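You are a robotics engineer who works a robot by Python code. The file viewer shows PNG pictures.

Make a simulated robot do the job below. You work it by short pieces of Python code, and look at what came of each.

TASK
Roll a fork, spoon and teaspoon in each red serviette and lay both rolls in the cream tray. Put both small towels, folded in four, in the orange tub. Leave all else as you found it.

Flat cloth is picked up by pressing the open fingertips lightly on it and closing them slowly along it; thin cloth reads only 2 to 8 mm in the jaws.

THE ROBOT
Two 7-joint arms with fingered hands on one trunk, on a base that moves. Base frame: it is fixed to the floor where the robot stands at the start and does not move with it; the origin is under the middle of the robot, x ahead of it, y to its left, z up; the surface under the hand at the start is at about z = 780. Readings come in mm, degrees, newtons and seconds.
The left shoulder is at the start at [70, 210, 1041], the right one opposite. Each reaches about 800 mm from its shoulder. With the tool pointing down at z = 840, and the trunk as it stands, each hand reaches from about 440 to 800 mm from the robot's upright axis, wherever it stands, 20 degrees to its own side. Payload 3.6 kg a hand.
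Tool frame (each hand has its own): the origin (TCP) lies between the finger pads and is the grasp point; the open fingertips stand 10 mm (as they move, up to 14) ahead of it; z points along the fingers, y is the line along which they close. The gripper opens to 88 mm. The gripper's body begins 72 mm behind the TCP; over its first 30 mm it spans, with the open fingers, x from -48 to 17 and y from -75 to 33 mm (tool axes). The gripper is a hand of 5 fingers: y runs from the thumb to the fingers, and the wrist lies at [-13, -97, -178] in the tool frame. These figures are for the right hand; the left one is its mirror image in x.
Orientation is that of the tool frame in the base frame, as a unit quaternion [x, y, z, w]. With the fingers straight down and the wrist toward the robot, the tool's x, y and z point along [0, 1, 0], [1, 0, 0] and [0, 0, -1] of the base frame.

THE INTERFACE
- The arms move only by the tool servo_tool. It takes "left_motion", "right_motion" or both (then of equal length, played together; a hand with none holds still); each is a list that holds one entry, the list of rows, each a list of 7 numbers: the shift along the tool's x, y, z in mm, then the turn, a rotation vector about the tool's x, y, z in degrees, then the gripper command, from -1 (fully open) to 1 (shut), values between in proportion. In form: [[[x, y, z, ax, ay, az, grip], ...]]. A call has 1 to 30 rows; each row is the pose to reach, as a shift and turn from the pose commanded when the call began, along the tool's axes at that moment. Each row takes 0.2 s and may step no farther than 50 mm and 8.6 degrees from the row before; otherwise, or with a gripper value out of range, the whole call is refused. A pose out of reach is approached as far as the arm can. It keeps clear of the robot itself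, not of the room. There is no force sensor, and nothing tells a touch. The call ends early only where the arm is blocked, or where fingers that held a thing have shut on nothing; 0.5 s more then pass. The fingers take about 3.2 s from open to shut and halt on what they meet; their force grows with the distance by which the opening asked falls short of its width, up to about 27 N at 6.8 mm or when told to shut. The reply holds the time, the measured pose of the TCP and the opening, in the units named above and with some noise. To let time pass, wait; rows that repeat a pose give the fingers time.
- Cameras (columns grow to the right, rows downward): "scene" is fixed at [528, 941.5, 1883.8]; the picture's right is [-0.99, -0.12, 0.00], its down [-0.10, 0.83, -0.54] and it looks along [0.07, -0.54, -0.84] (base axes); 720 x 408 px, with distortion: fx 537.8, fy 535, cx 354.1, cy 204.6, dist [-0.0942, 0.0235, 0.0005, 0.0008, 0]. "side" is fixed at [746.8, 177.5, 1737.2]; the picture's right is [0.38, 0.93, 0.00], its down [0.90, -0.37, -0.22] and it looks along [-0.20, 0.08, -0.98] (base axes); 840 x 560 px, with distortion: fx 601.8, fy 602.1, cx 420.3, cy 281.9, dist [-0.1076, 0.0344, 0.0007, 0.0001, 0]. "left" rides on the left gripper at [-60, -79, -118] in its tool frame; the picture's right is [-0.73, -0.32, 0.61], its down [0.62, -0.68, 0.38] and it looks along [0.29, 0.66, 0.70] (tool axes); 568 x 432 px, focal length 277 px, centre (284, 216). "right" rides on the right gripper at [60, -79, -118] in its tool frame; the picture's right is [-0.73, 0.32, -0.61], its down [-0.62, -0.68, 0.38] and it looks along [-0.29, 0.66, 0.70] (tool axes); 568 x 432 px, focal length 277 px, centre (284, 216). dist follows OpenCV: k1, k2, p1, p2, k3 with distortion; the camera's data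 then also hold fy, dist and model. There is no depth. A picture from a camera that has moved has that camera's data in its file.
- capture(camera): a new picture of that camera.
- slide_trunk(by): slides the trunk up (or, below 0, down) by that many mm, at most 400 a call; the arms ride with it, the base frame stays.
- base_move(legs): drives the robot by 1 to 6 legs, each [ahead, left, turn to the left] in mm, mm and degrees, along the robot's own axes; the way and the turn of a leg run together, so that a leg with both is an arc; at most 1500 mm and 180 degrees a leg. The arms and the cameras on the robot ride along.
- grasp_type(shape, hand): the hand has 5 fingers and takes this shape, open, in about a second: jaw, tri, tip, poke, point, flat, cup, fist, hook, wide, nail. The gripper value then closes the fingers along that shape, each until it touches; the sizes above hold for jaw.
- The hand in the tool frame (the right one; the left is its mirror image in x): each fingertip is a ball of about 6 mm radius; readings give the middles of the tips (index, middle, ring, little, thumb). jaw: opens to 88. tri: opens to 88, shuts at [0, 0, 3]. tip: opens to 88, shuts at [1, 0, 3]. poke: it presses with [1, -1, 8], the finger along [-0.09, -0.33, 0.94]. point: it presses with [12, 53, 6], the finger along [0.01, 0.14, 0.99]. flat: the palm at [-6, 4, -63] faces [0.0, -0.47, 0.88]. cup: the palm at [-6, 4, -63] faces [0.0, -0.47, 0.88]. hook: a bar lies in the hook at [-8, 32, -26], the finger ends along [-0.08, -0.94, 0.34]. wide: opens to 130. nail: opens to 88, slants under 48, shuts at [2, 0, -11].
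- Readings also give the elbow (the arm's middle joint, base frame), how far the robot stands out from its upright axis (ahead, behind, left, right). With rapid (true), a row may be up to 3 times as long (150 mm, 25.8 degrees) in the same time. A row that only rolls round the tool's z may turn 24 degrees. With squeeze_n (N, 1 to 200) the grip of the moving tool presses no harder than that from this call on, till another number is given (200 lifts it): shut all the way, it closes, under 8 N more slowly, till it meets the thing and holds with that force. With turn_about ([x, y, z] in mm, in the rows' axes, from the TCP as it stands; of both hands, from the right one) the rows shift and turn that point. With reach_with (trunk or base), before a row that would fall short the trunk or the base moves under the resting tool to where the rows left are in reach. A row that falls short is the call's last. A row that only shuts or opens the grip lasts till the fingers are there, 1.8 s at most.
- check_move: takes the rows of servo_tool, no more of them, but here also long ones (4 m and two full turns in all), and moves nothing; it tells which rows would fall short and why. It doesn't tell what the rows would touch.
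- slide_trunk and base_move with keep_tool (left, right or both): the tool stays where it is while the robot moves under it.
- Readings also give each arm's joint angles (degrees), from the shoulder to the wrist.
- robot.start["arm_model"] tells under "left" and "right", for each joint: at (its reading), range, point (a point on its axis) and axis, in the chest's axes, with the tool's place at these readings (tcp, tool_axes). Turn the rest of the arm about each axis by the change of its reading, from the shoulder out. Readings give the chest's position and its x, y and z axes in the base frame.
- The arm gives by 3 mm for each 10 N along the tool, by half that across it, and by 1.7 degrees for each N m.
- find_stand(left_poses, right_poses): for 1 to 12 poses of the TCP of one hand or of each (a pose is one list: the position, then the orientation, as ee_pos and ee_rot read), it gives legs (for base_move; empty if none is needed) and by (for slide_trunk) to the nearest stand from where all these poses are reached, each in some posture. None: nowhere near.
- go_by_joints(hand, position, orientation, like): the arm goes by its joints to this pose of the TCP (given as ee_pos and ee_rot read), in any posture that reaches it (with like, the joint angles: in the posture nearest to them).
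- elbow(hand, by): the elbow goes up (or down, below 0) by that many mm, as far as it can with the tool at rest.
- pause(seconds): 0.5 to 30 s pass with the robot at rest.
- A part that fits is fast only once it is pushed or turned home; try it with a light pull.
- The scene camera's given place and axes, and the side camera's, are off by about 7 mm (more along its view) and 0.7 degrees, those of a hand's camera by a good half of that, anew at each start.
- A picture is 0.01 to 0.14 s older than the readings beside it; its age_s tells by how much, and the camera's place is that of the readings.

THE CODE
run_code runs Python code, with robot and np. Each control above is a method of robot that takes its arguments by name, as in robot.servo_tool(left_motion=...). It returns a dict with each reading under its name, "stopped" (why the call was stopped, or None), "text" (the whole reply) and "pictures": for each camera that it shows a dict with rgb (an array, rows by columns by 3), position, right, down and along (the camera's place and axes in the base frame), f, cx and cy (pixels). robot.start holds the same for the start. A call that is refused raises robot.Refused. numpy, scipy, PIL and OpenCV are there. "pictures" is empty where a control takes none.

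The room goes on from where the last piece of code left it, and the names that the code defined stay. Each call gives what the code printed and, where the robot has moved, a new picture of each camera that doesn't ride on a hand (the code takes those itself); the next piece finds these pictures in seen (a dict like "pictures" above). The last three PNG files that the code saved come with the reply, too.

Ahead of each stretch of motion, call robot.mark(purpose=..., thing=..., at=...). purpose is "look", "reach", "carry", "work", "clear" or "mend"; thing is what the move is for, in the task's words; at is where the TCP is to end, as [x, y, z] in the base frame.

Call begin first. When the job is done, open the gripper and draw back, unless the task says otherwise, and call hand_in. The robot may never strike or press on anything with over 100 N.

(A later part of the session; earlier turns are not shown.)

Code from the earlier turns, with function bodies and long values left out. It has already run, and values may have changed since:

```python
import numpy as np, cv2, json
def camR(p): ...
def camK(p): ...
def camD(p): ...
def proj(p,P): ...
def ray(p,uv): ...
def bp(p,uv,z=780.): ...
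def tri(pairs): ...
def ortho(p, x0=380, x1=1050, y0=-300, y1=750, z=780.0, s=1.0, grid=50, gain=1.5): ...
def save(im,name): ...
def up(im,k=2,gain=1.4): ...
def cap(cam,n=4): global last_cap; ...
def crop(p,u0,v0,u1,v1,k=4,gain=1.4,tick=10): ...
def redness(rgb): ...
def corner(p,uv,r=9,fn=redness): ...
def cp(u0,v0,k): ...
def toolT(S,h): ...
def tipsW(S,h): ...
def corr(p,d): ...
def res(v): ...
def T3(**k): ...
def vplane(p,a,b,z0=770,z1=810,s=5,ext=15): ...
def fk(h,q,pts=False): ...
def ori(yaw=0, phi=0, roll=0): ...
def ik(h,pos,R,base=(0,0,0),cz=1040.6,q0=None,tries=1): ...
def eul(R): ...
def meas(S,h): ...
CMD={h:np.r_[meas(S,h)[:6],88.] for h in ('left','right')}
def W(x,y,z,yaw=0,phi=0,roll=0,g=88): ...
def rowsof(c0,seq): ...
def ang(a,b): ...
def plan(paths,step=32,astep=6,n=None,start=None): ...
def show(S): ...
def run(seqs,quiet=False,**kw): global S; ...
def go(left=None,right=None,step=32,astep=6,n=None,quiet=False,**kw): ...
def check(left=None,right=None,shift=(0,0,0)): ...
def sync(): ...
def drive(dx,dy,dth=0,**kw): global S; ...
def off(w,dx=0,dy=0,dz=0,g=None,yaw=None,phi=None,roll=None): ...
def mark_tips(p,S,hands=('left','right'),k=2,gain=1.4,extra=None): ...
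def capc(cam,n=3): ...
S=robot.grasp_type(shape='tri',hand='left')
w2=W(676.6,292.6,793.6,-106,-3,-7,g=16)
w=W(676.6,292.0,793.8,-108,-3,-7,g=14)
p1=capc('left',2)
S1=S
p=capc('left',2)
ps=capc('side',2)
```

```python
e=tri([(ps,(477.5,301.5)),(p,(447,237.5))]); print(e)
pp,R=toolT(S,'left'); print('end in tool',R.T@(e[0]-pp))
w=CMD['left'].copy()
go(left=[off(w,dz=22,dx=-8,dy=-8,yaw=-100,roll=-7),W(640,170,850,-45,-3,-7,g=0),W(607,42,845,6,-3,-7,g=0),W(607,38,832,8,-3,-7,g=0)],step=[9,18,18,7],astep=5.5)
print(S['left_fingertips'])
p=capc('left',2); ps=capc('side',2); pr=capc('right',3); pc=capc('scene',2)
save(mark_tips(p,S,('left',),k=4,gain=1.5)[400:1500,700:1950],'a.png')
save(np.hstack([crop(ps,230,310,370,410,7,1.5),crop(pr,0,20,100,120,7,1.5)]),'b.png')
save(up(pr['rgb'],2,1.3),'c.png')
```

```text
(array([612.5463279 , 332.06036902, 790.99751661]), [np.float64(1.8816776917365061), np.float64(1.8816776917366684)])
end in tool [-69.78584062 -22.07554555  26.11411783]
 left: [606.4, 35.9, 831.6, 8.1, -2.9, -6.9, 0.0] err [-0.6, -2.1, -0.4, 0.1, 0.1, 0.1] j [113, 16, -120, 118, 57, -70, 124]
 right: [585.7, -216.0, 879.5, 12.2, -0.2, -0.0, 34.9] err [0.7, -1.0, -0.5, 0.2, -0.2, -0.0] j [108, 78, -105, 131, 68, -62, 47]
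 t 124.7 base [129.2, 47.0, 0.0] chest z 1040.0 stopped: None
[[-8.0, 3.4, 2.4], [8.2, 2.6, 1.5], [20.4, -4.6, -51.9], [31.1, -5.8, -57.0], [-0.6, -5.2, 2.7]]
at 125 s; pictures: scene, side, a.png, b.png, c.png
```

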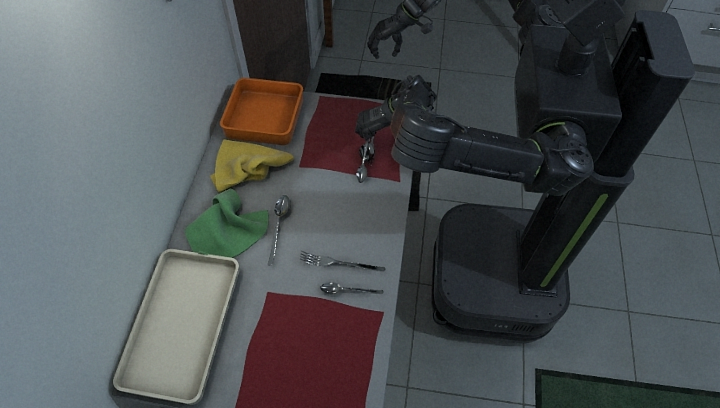

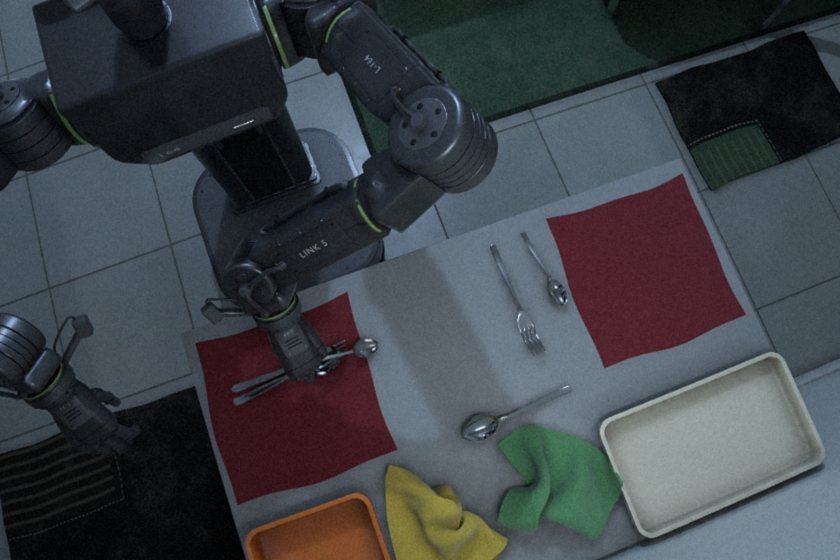

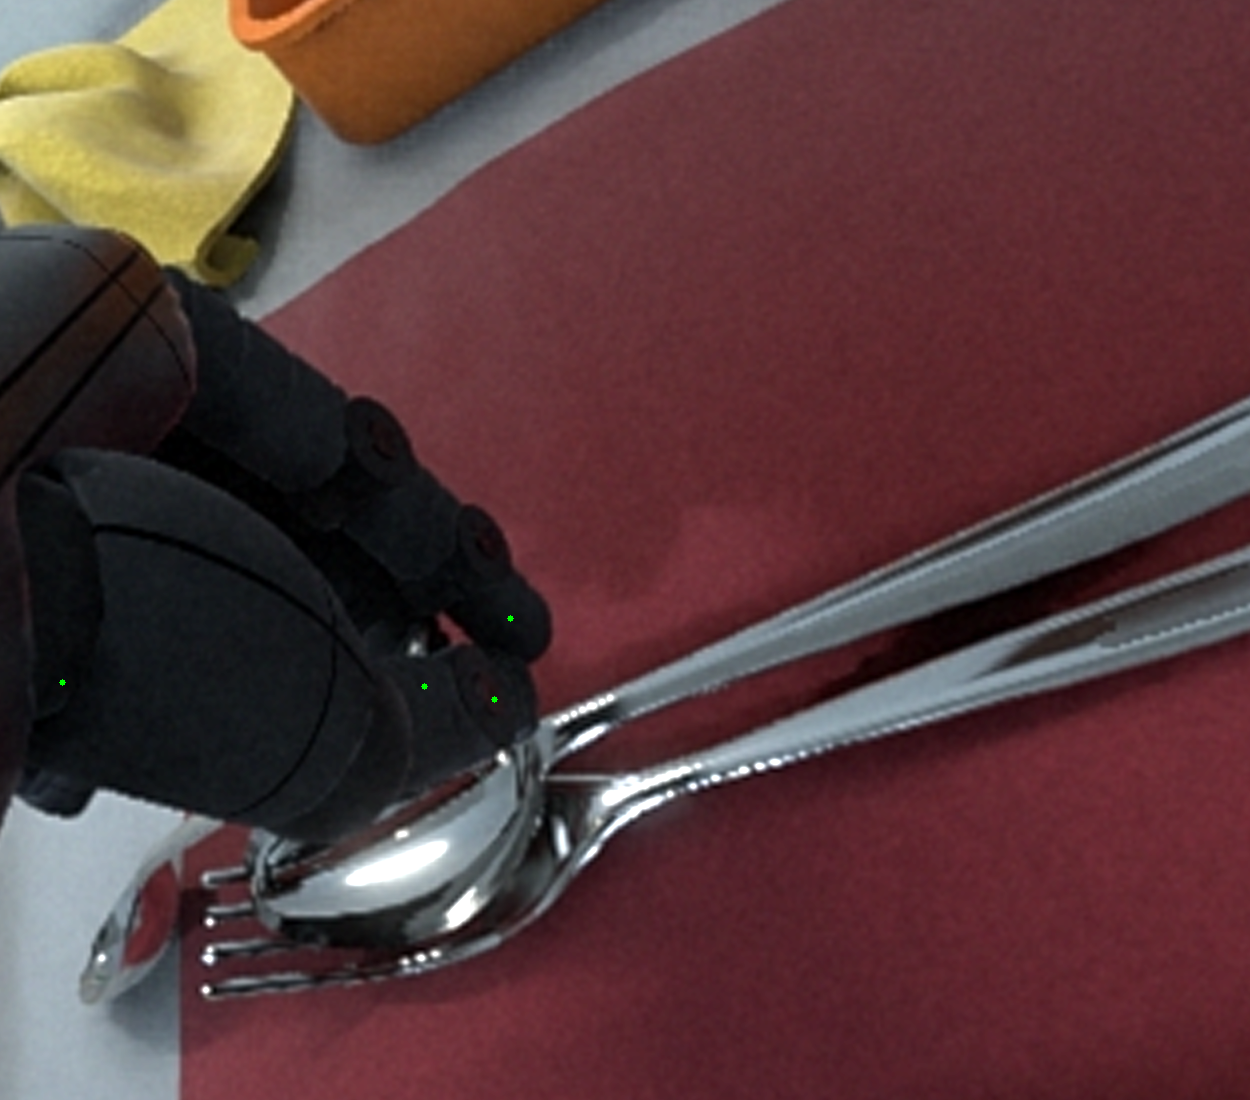

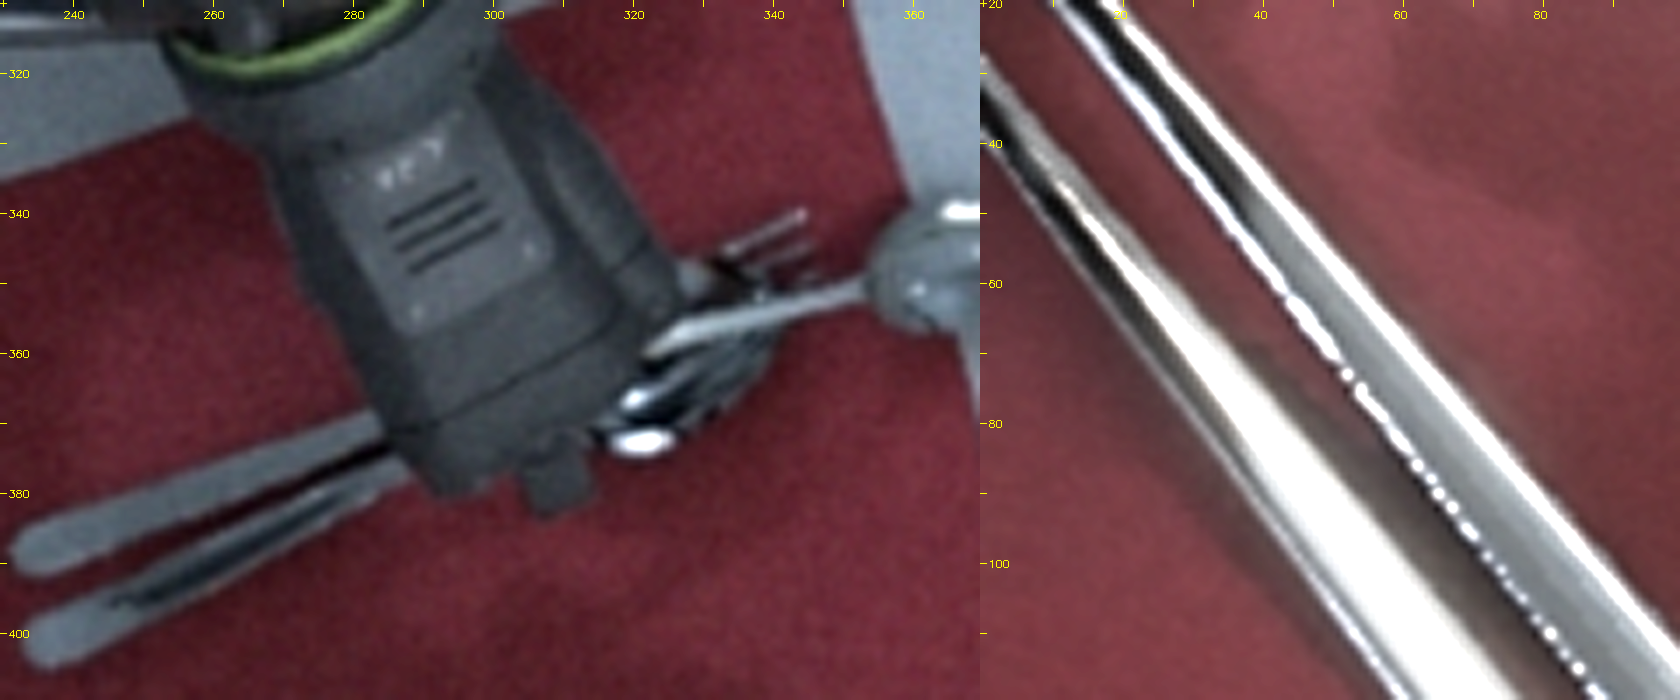

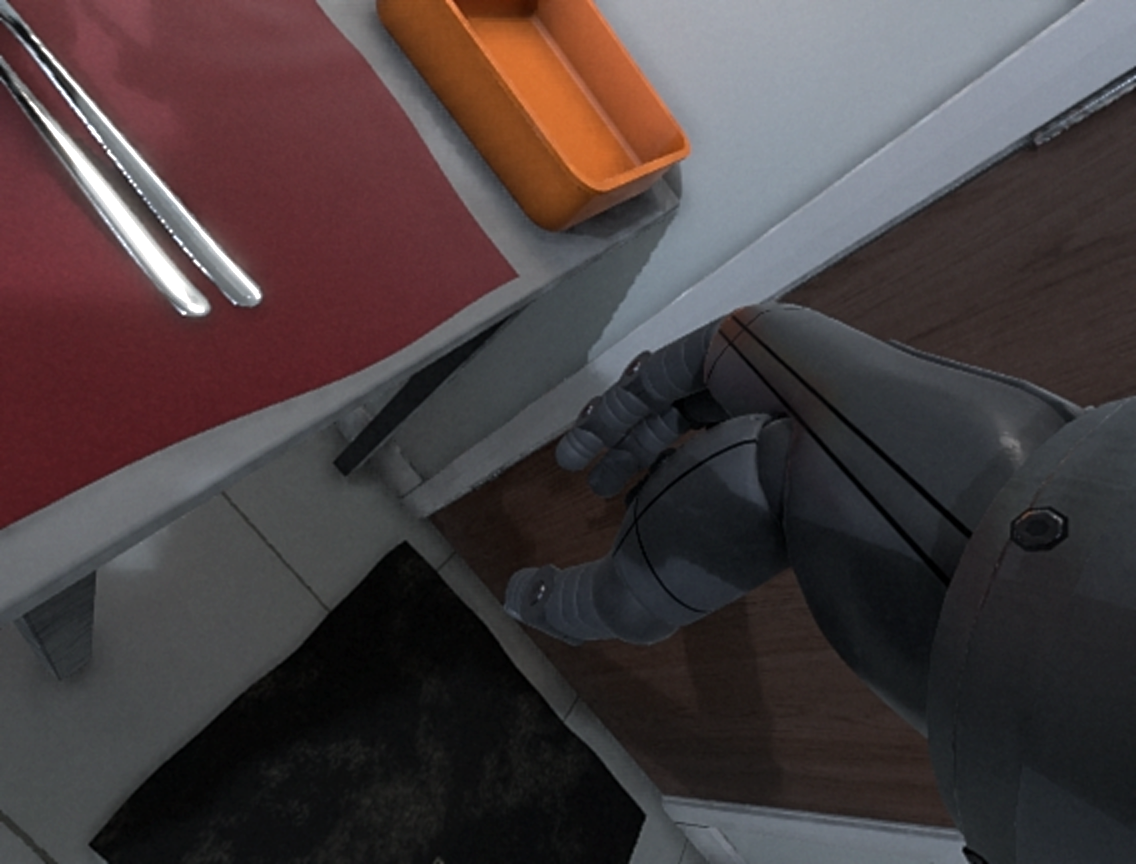

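```python
p=capc('left',5); ps=capc('side',5); pc=capc('scene',6)
save(np.hstack([crop(ps,290,310,390,400,8,1.5),crop(pc,335,100,405,190,8,1.6)]),'b.png')
save(crop(p,180,230,330,360,8,2.0),'a.png')
print(tri([(ps,(378,346)),(p,(197.5,349.5)),(pc,(360.5,182))]))
print(np.round(tipsW(S,'left'),1))
```

```text
(array([613.82072571, 158.41155394, 779.07899634]), [np.float64(5.141689300092928), np.float64(6.434167963912101), np.float64(2.150071848745033)])
[[611.   28.3 830.4]
 [607.9  44.2 829.3]
 [595.5  61.  880.4]
 [592.5  71.9 884.1]
 [601.5  34.2 828.7]]
at 125 s; pictures: b.png, a.png
```

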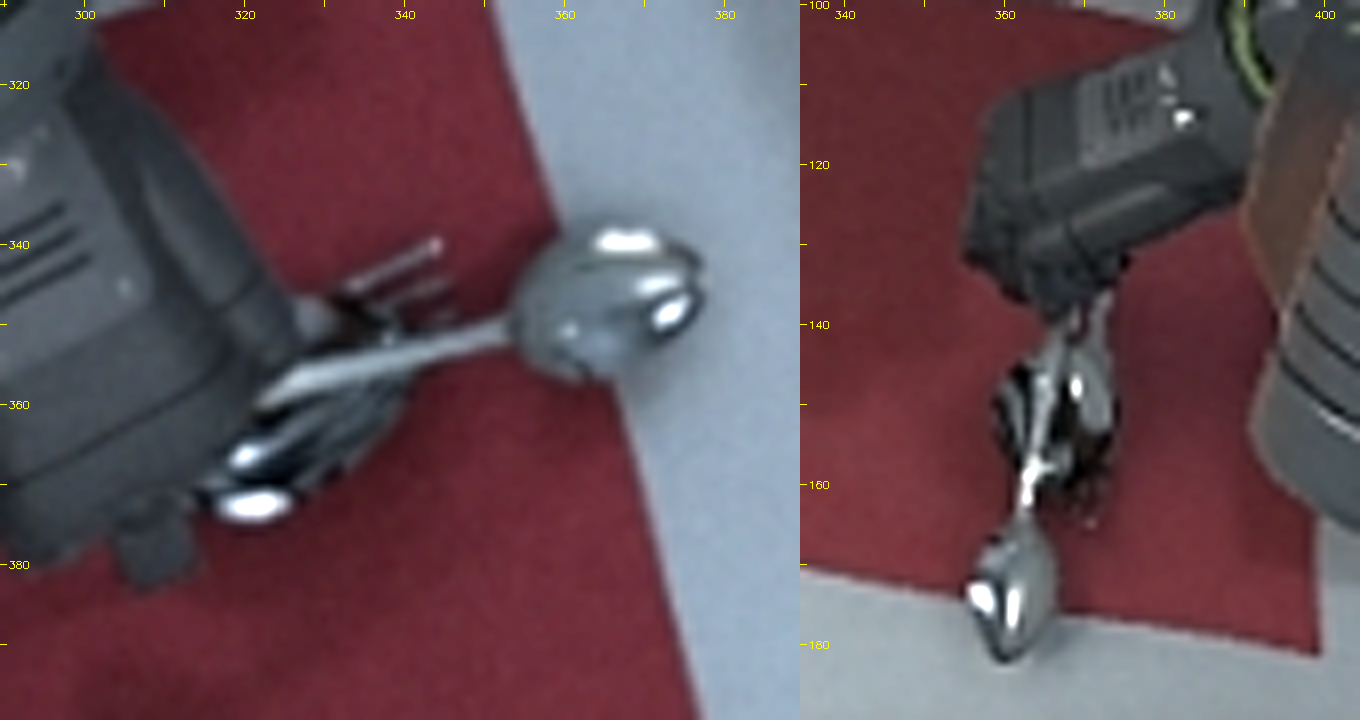

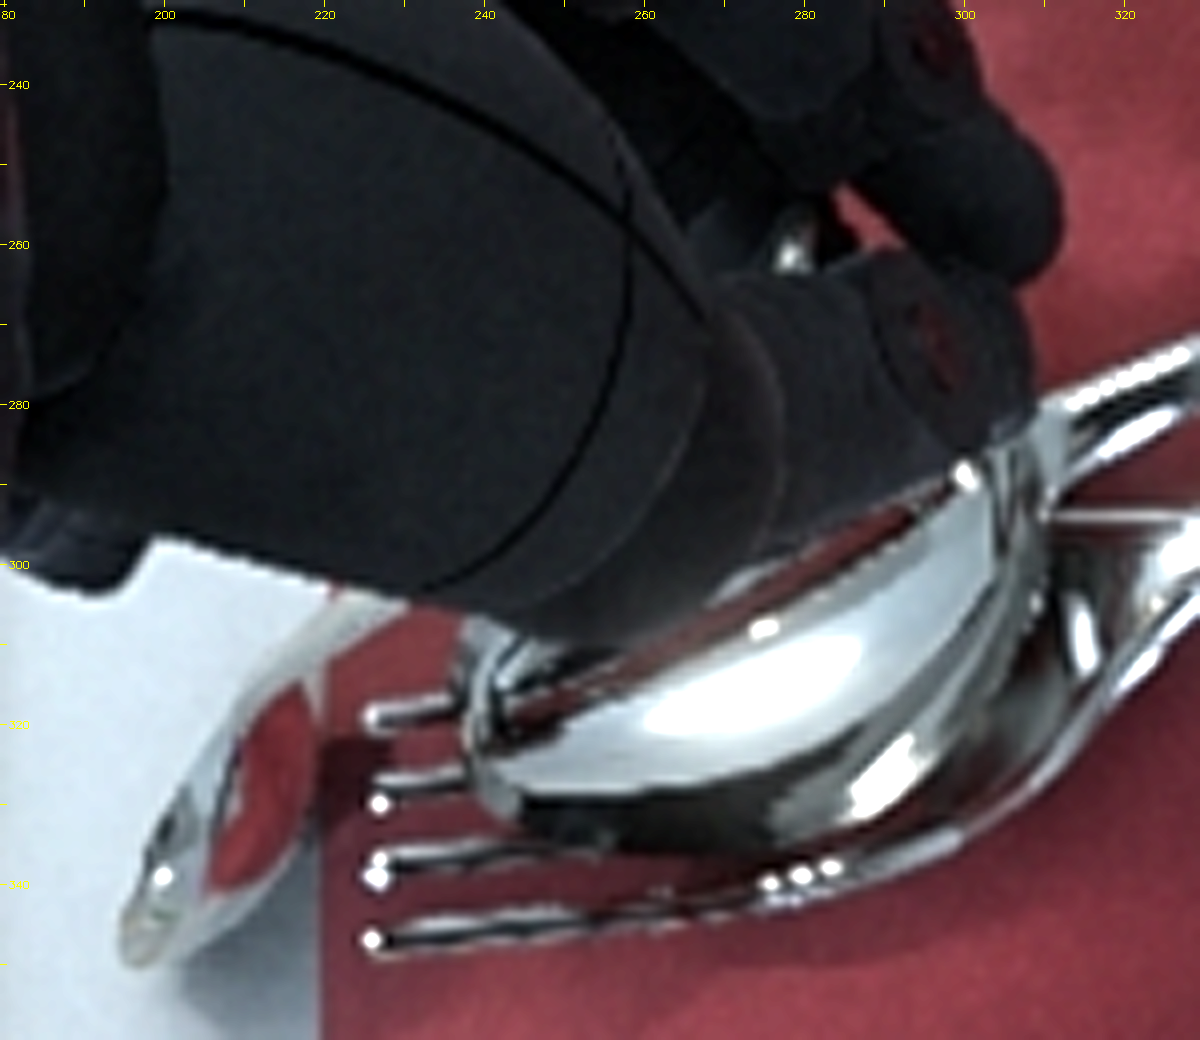

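```python
robot.mark(purpose='mend',thing='teaspoon',at=[690,58,792])
sync()
go(left=[W(632,38,829,14,-3,-7,g=0),W(664,46,812,22,-3,-4,g=0),W(689,59,793,28,-3,0,g=0)],step=[9,10,9],quiet=True)
w=CMD['left'].copy()
go(left=[off(w,g=20)],n=[1],quiet=True)
go(left=[off(w,dz=30,dy=-6,dx=3,g=30),W(640,170,880,0,0,0,g=36),W(590,320,880,-12,0,0,g=36)],step=[12,32,36])
ps=capc('side',4); pl=capc('left',2)
save(ortho(ps,x0=560,x1=760,y0=-20,y1=200,z=789,s=5,grid=10),'b.png')
```

```text
left: [590.8, 321.0, 879.7, -12.2, -0.1, -0.1, 35.2] err [0.8, 1.0, -0.3, -0.2, -0.1, -0.1] j [123, 79, -122, 128, 70, -57, 44]
 right: [586.0, -215.2, 879.5, 12.2, -0.2, -0.1, 34.9] err [0.3, 0.8, 0.0, -0.0, -0.1, -0.1] j [107, 78, -105, 130, 68, -61, 47]
 t 131.9 base [129.2, 47.0, 0.0] chest z 1040.9 stopped: None
at 132 s; pictures: scene, side, b.png
```

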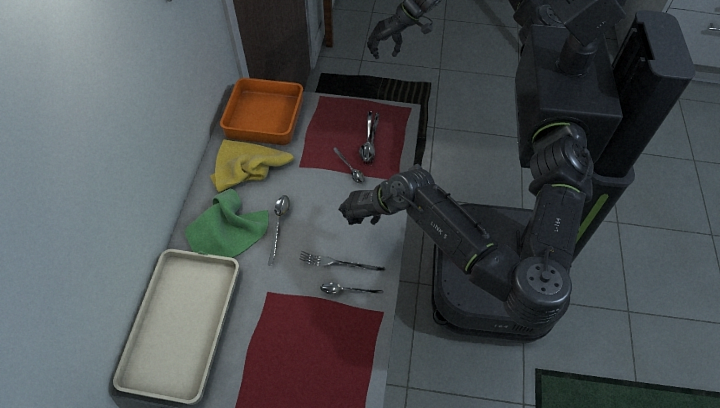

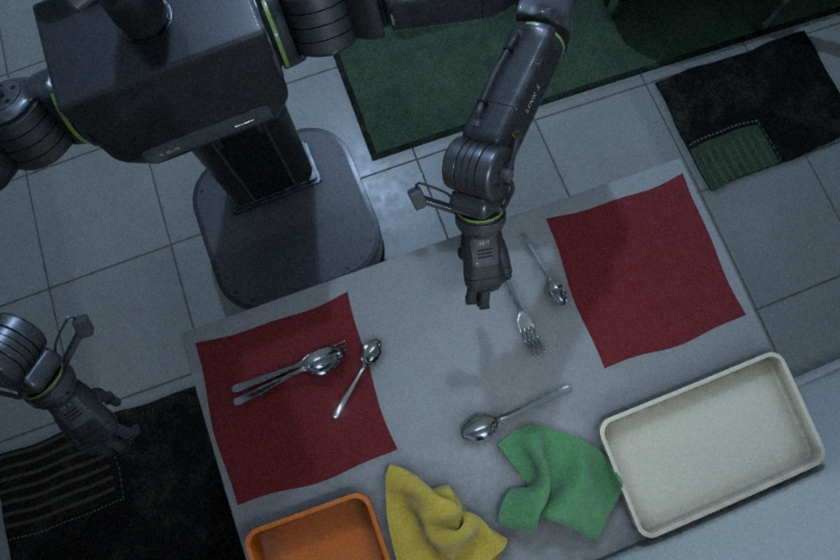

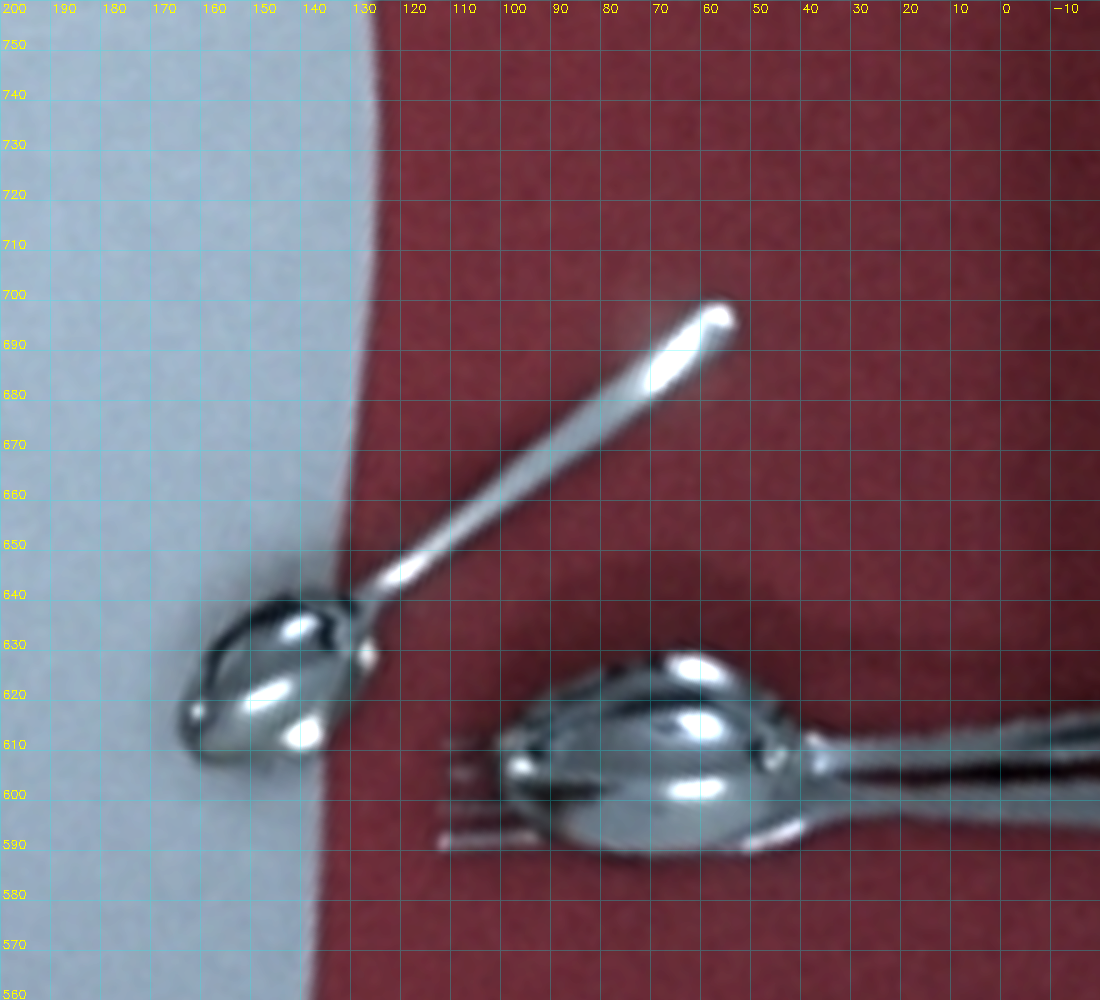

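```python
robot.mark(purpose='reach',thing='teaspoon',at=[645,119,793])
sync()
w=W(645.1,119.4,792.5,38.7,-2,0,g=16)
go(right=[W(630,40,860,32,-2,0,g=22),off(w,dz=26,g=16),off(w,dz=6),w],step=[36,26,10,3],quiet=True)
print(meas(S,'right').round(1),np.round(tipsW(S,'right'),1).tolist())
p0=capc('right',2); S0_=S
save(mark_tips(p0,S0_,('right',),k=4,gain=1.5)[600:1600,700:1700],'a.png')
```

```text
[644.7 120.  792.5  38.8  -1.8  -0.   17.2] [[652.5, 132.7, 790.0], [661.0, 121.2, 790.0], [670.8, 111.7, 792.6], [680.4, 102.5, 803.0], [633.6, 111.1, 790.0]]
at 136 s; pictures: scene, side, a.png
```

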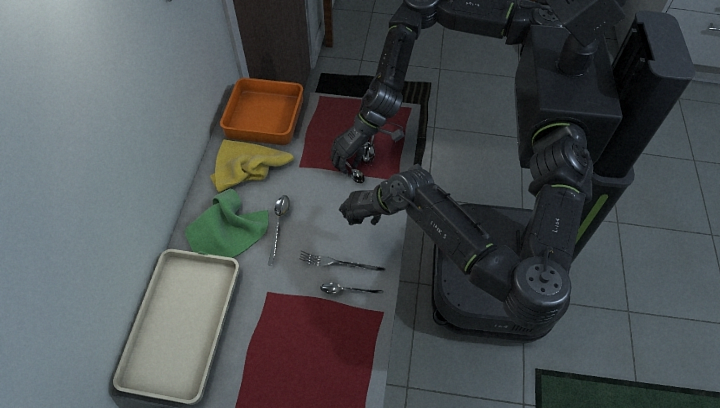

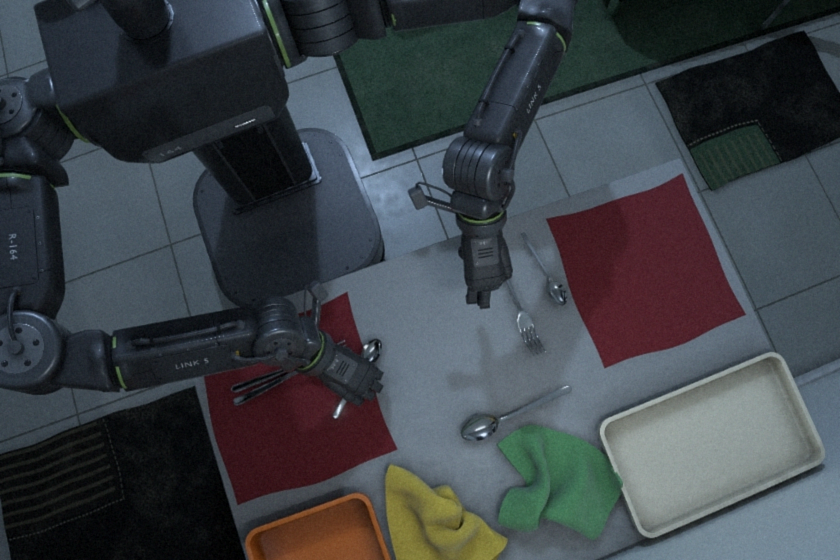

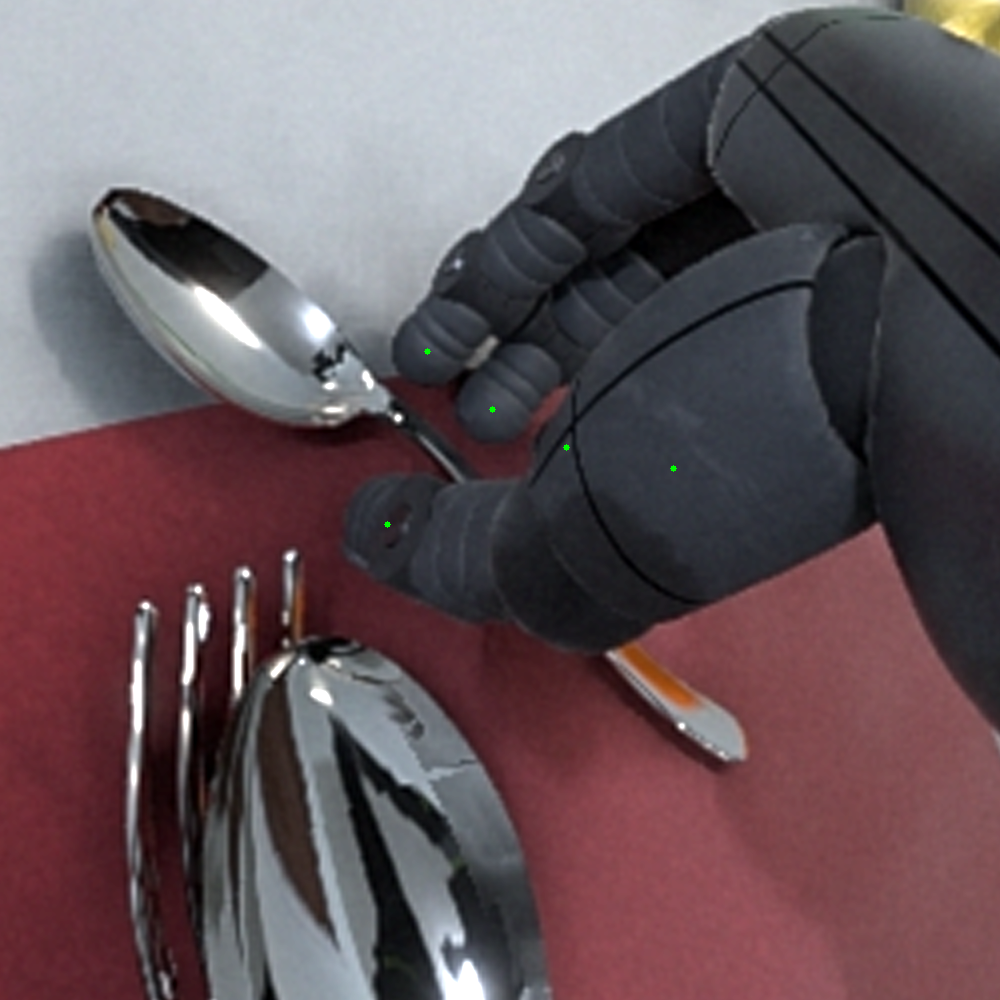

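```python
w=W(645.3,119.0,791.5,38.7,-2,0,g=14)
go(right=[w,off(w,g=0)],n=[1,1],squeeze_n=7,quiet=True); print(meas(S,'right').round(1),S['right_fingertips'])
p1=capc('right',2); S1=S
robot.mark(purpose='carry',thing='teaspoon',at=[608,30,812])
try: go(right=[off(w,dz=14,g=0)],step=3.5)
except Exception as e: print(e)
print(S['right_fingertips'])
p=capc('right',2); ps=capc('side',2); pc=capc('scene',2)
save(np.hstack([mark_tips(p1,S1,('right',),k=4,gain=1.5)[600:1600,700:1600],mark_tips(p,S,('right',),k=4,gain=1.5)[600:1600,700:1600]]),'a.png')
save(np.hstack([crop(ps,310,325,410,425,7,1.5),crop(pc,310,110,410,210,7,1.5)]),'b.png')
```

```text
[644.9 118.6 791.9  38.8  -1.8  -0.    0.3] [[5.4, 3.9, 3.6], [-8.7, 3.6, 2.9], [-23.3, -2.6, -0.3], [-36.2, 0.7, -10.0], [-0.1, -3.1, 1.1]]
 left: [590.4, 321.9, 879.9, -12.1, -0.0, -0.2, 35.2] err [-0.4, 0.9, 0.2, 0.1, 0.1, -0.1] j [123, 79, -122, 129, 71, -58, 44]
 right: [644.9, 118.9, 806.1, 38.8, -1.9, 0.0, 0.0] err [-0.4, -0.1, 0.6, 0.1, 0.1, 0.0] j [94, 17, -105, 100, 58, -50, 59]
 t 138.8 base [129.2, 47.0, 0.0] chest z 1039.1 stopped: None
[[5.4, 3.9, 3.6], [-9.1, 2.5, 2.8], [-23.3, 2.0, 0.2], [-35.0, 2.4, -10.3], [0.2, -4.2, 1.6]]
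at 139 s; pictures: scene, side, a.png, b.png
```

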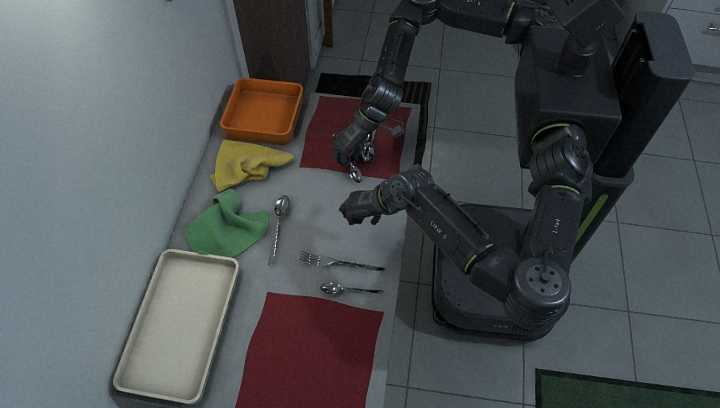

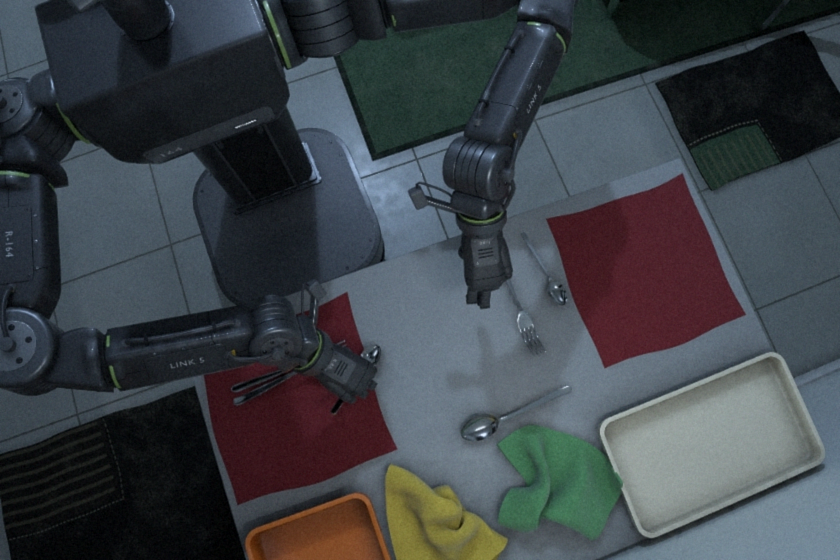

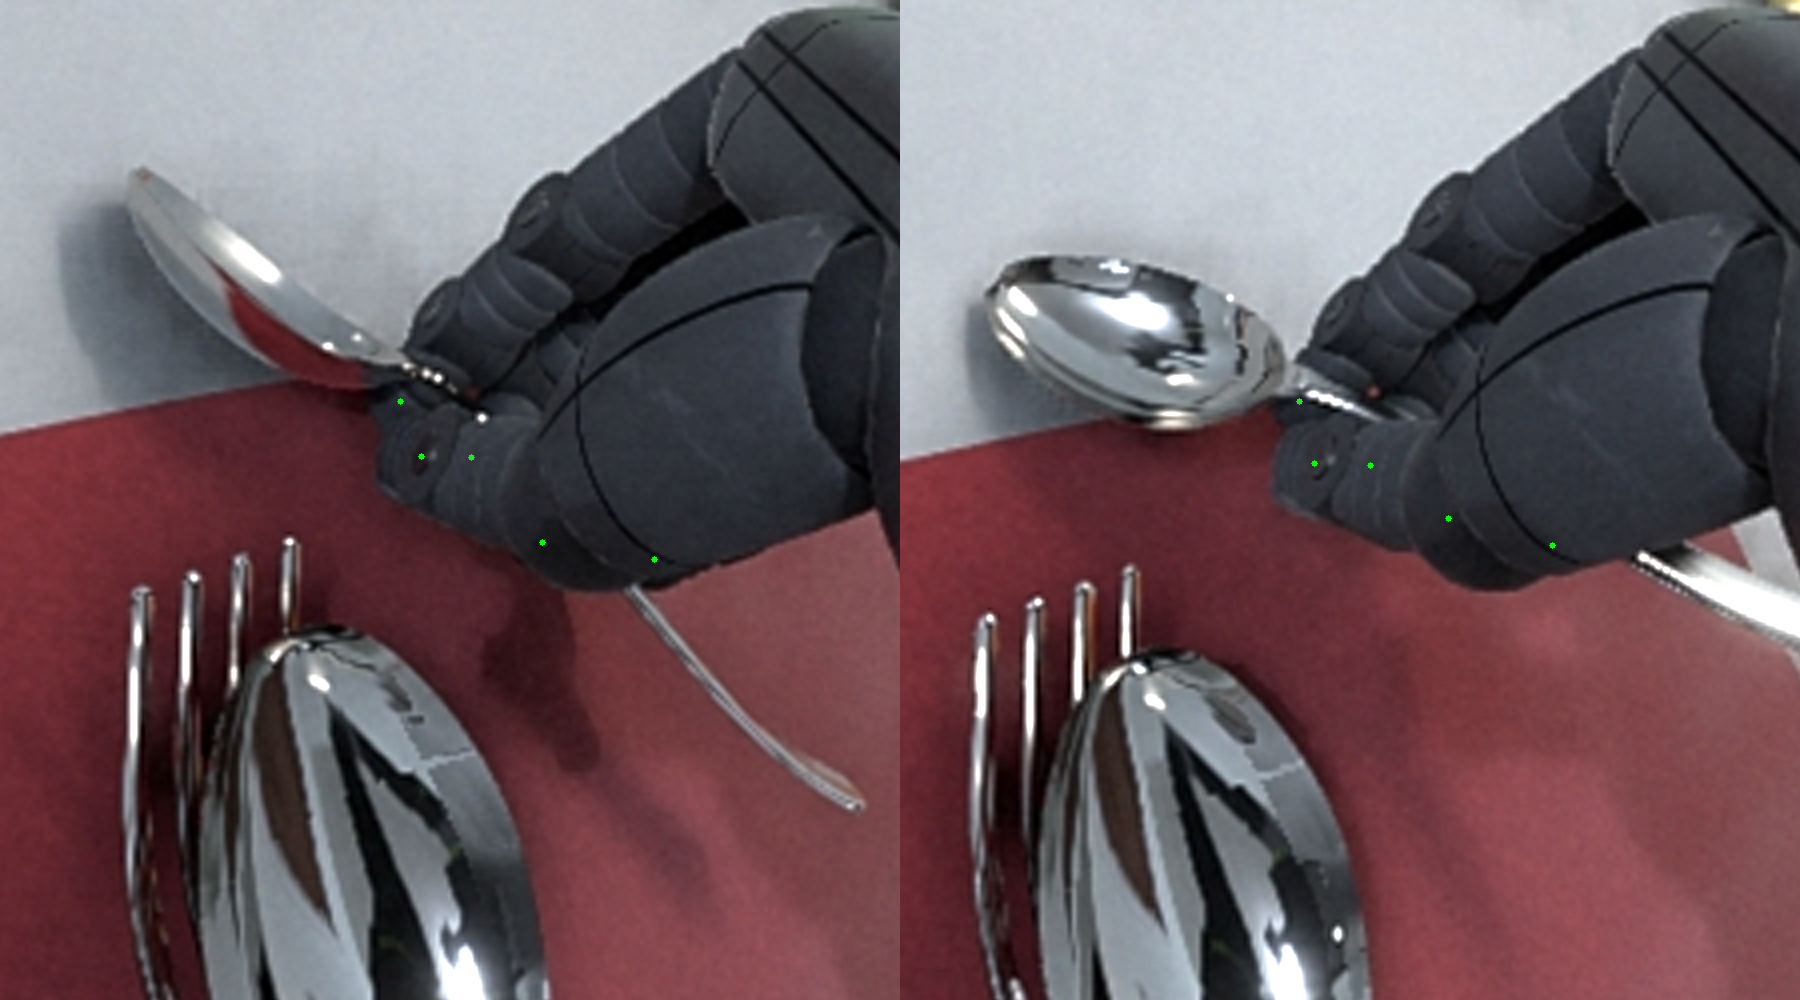

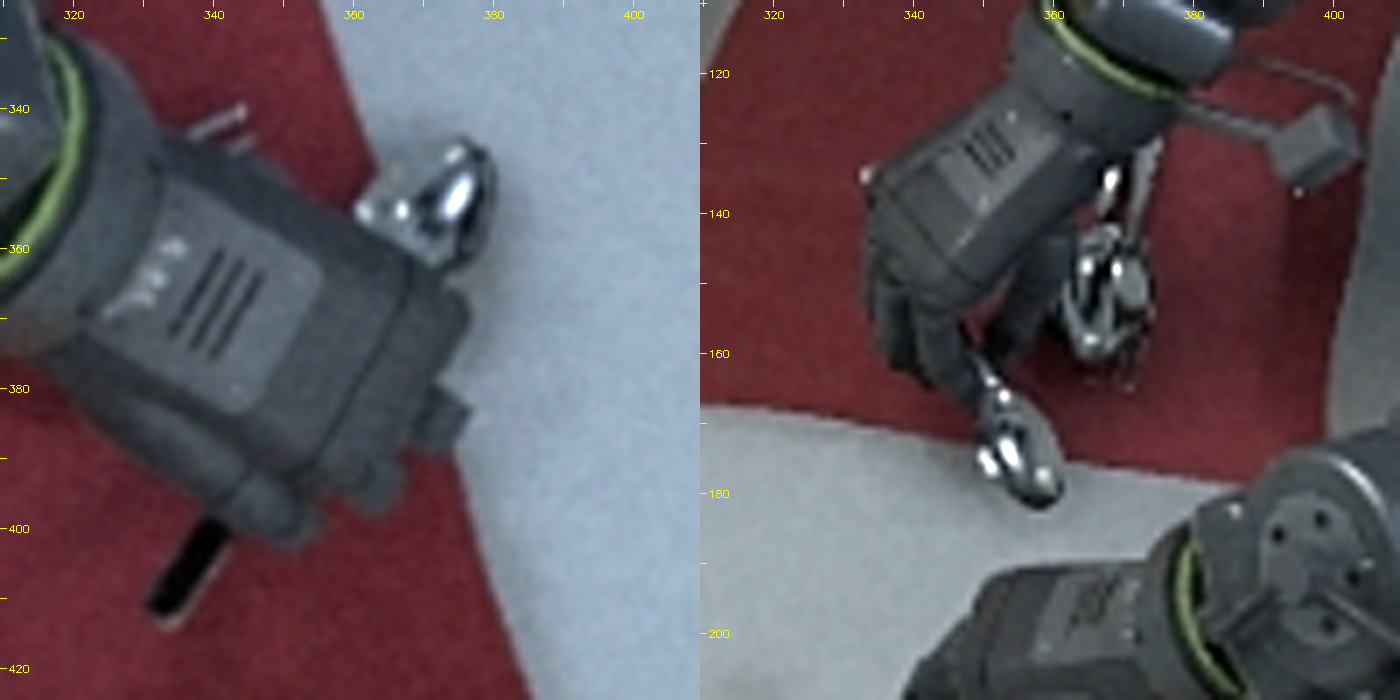

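```python
ps=capc('side',4); pc=capc('scene',4); pr=capc('right',3)
save(crop(ps,270,280,470,480,5),'a.png')
save(crop(pc,270,60,450,220,5),'b.png')
save(up(pr['rgb'],2) if isinstance(pr,dict) else pr,'c.png')
show(S)
print(tri([(ps,(332.5,412.5)),(pc,(333.5,134.5))]))
print(tri([(ps,(376,344.5)),(pc,(359,182)),(pr,(197,222))]))
```

```text
left: [590.4, 321.9, 879.9, -12.1, -0.0, -0.2, 35.2] err [-0.4, 0.9, 0.2, 0.1, 0.1, -0.1] j [123, 79, -122, 129, 71, -58, 44]
 right: [644.9, 118.9, 806.1, 38.8, -1.9, 0.0, 0.0] err [-0.4, -0.1, 0.6, 0.1, 0.1, 0.0] j [94, 17, -105, 100, 58, -50, 59]
 t 138.8 base [129.2, 47.0, 0.0] chest z 1039.1 stopped: None
(array([693.88696608,  62.05658138, 843.91037121]), [np.float64(0.6009265862355498), np.float64(0.6009265862358409)])
(array([616.78948486, 156.7279298 , 779.87475181]), [np.float64(1.5414308962835552), np.float64(1.816669997082943), np.float64(1.007619915842228)])
at 139 s; pictures: a.png, b.png, c.png
```

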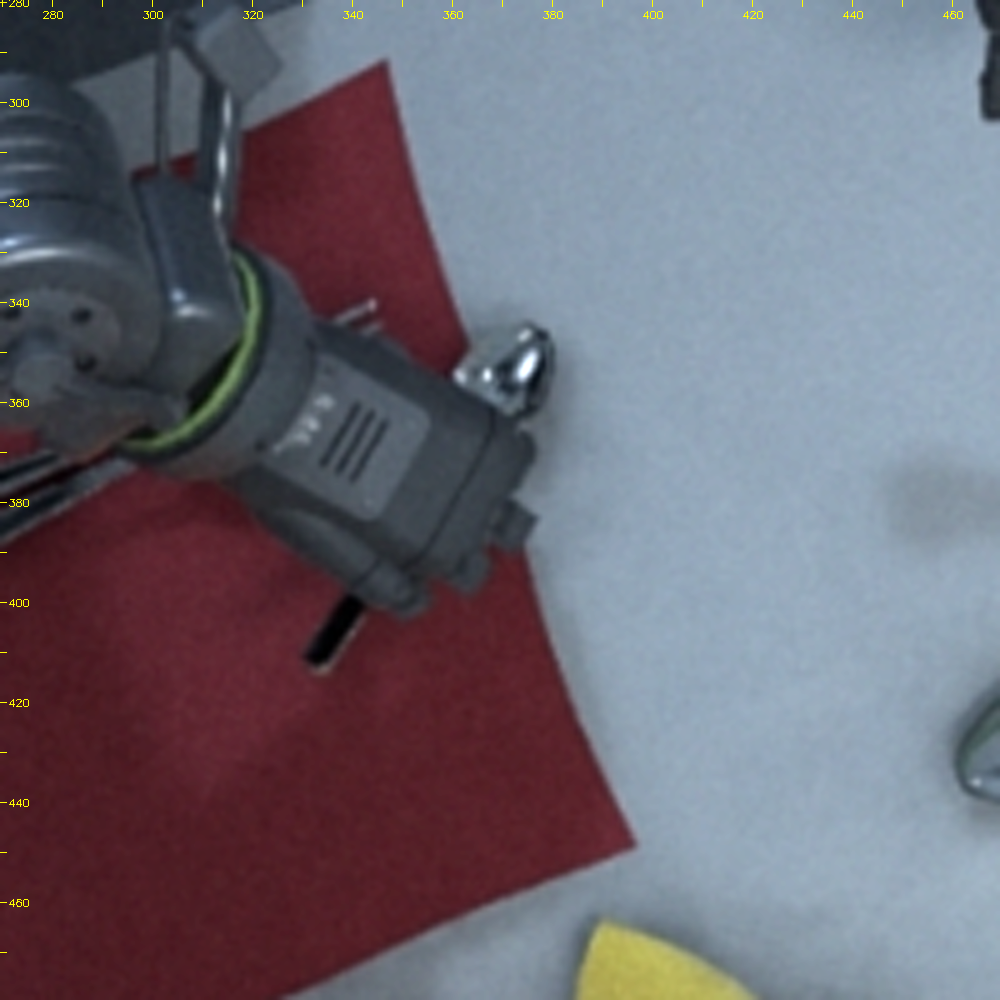

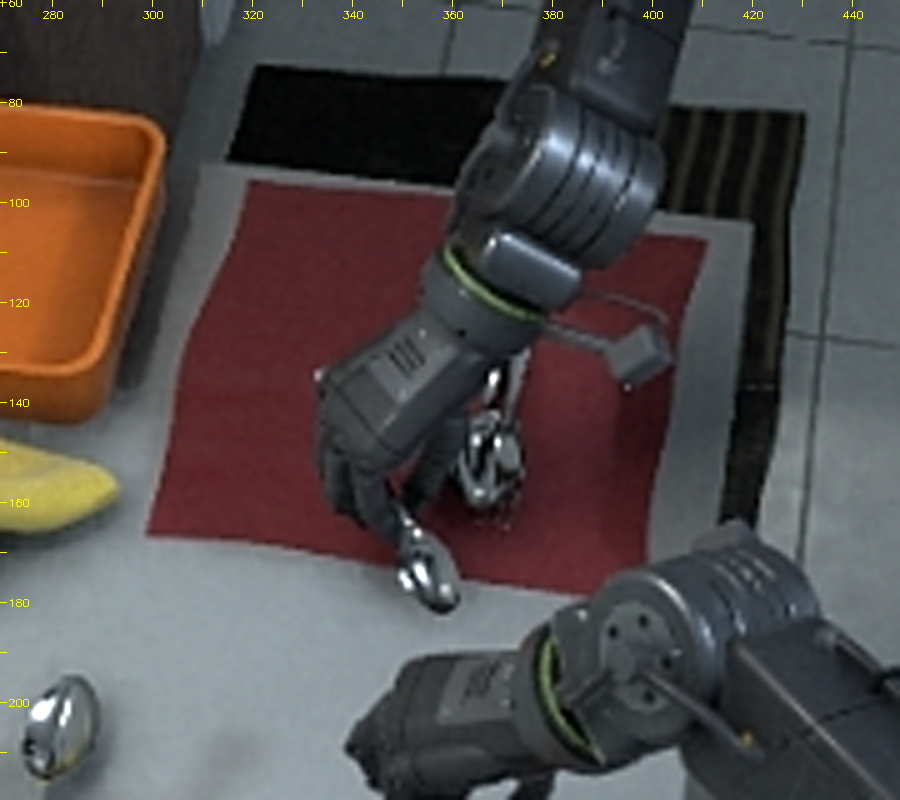

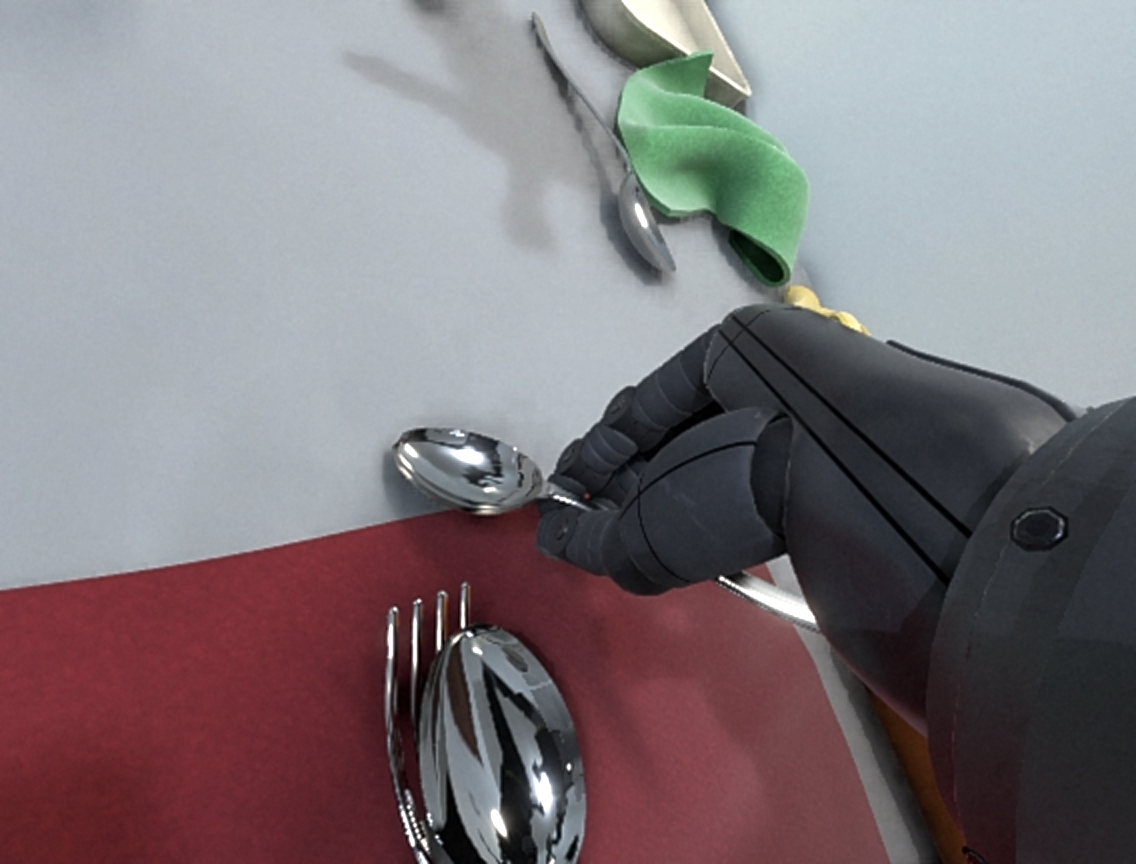

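```python
print(CMD)
w=CMD['right']
check(right=[off(w,dz=2,roll=18),off(w,dz=4,roll=35),W(625,80,835,20,-2,35,0),W(611,38,825,3,-2,30,0),W(611,38,811,3,-2,0,0)])
print(robot.start['arm_model']['right'])
```

```text
{'left': array([590.8       , 321.        , 879.7       , -12.17926126,  -0.08918186,  -0.07198735,  36.        ]), 'right': array([645.3, 119. , 805.5,  38.7,  -2. ,   0. ,   0. ])}
every row is in reach
right fingertips at the last pose, as now bent (base frame): [[614.0, 43.0, 808.0], [614.0, 29.0, 808.0], [614.0, 15.0, 811.0], [615.0, 2.0, 821.0], [607.0, 38.0, 809.0]]
{'at': [131.43, 4.28, -113.41, 103.76, 88.88, -66.56, 98.94], 'range': [[-66.0, 170.0], [-23.0, 147.0], [-147.0, 147.0], [2.0, 144.0], [-164.0, 164.0], [-81.0, 81.0], [-172.0, 172.0]], 'point': [[68.2, -144.1, 0.0], [68.2, -212.1, -0.1], [136.9, -219.1, 60.7], [306.4, -208.7, 195.4], [341.6, -119.9, 175.0], [367.0, 59.7, 95.7], [400.1, 59.8, 51.8]], 'axis': [[0.0, -1.0, -0.0017], [0.663, 0.0013, -0.7486], [0.7465, -0.0758, 0.661], [-0.5862, 0.395, 0.7073], [0.1281, 0.9073, -0.4005], [0.7884, 0.1518, 0.5961], [0.603, 0.0012, -0.7977]], 'slides': [False, False, False, False, False, False, False], 'tcp': [464.1, 72.7, -81.9], 'tool_axes': [[0.0021, 1.0, 0.0031], [1.0, -0.0021, 0.0015], [0.0015, 0.0031, -1.0]]}
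at 139 s; pictures: scene, side
```

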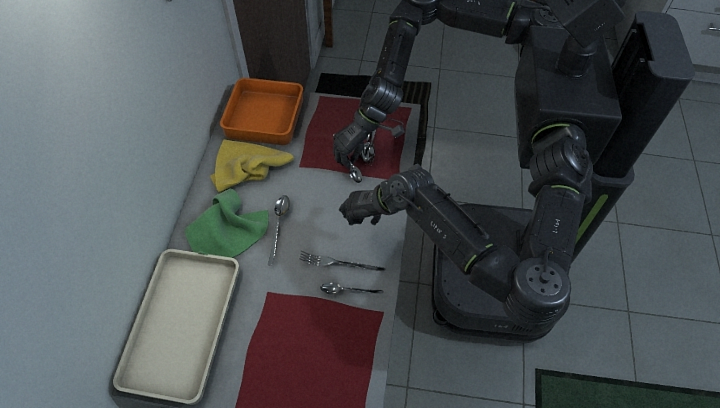

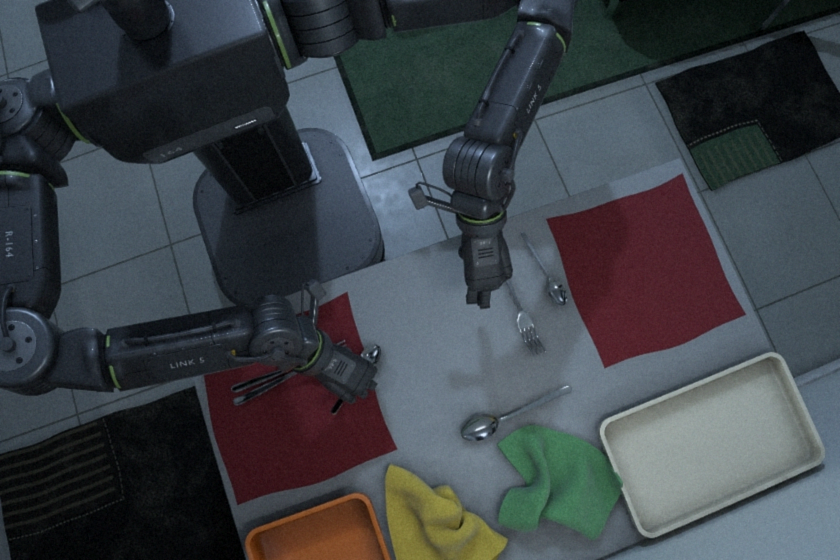

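```python
robot.mark(purpose='carry',thing='teaspoon',at=[611,36,812])
w=CMD['right'].copy()
go(right=[off(w,dz=1,roll=18),off(w,dx=1,dy=-2,dz=7,roll=36)],step=10,astep=4.5)
ps=capc('side',3); pc=capc('scene',3); pr=capc('right',3)
save(crop(ps,270,280,470,480,5),'a.png')
save(crop(pc,270,60,450,220,5),'b.png')
save(up(pr['rgb'],2),'c.png')
```

```text
left: [590.4, 321.8, 879.8, -12.2, -0.0, -0.2, 35.2] err [-0.4, 0.8, 0.1, 0.0, 0.1, -0.1] j [123, 79, -122, 129, 71, -58, 44]
 right: [646.3, 116.6, 813.2, 38.6, -2.0, 36.1, 0.0] err [0.0, -0.4, 0.7, -0.1, 0.0, 0.1] j [80, 27, -92, 90, 96, -34, 29]
 t 140.9 base [129.2, 47.0, 0.0] chest z 1039.2 stopped: None
at 141 s; pictures: scene, side, a.png, b.png, c.png
```

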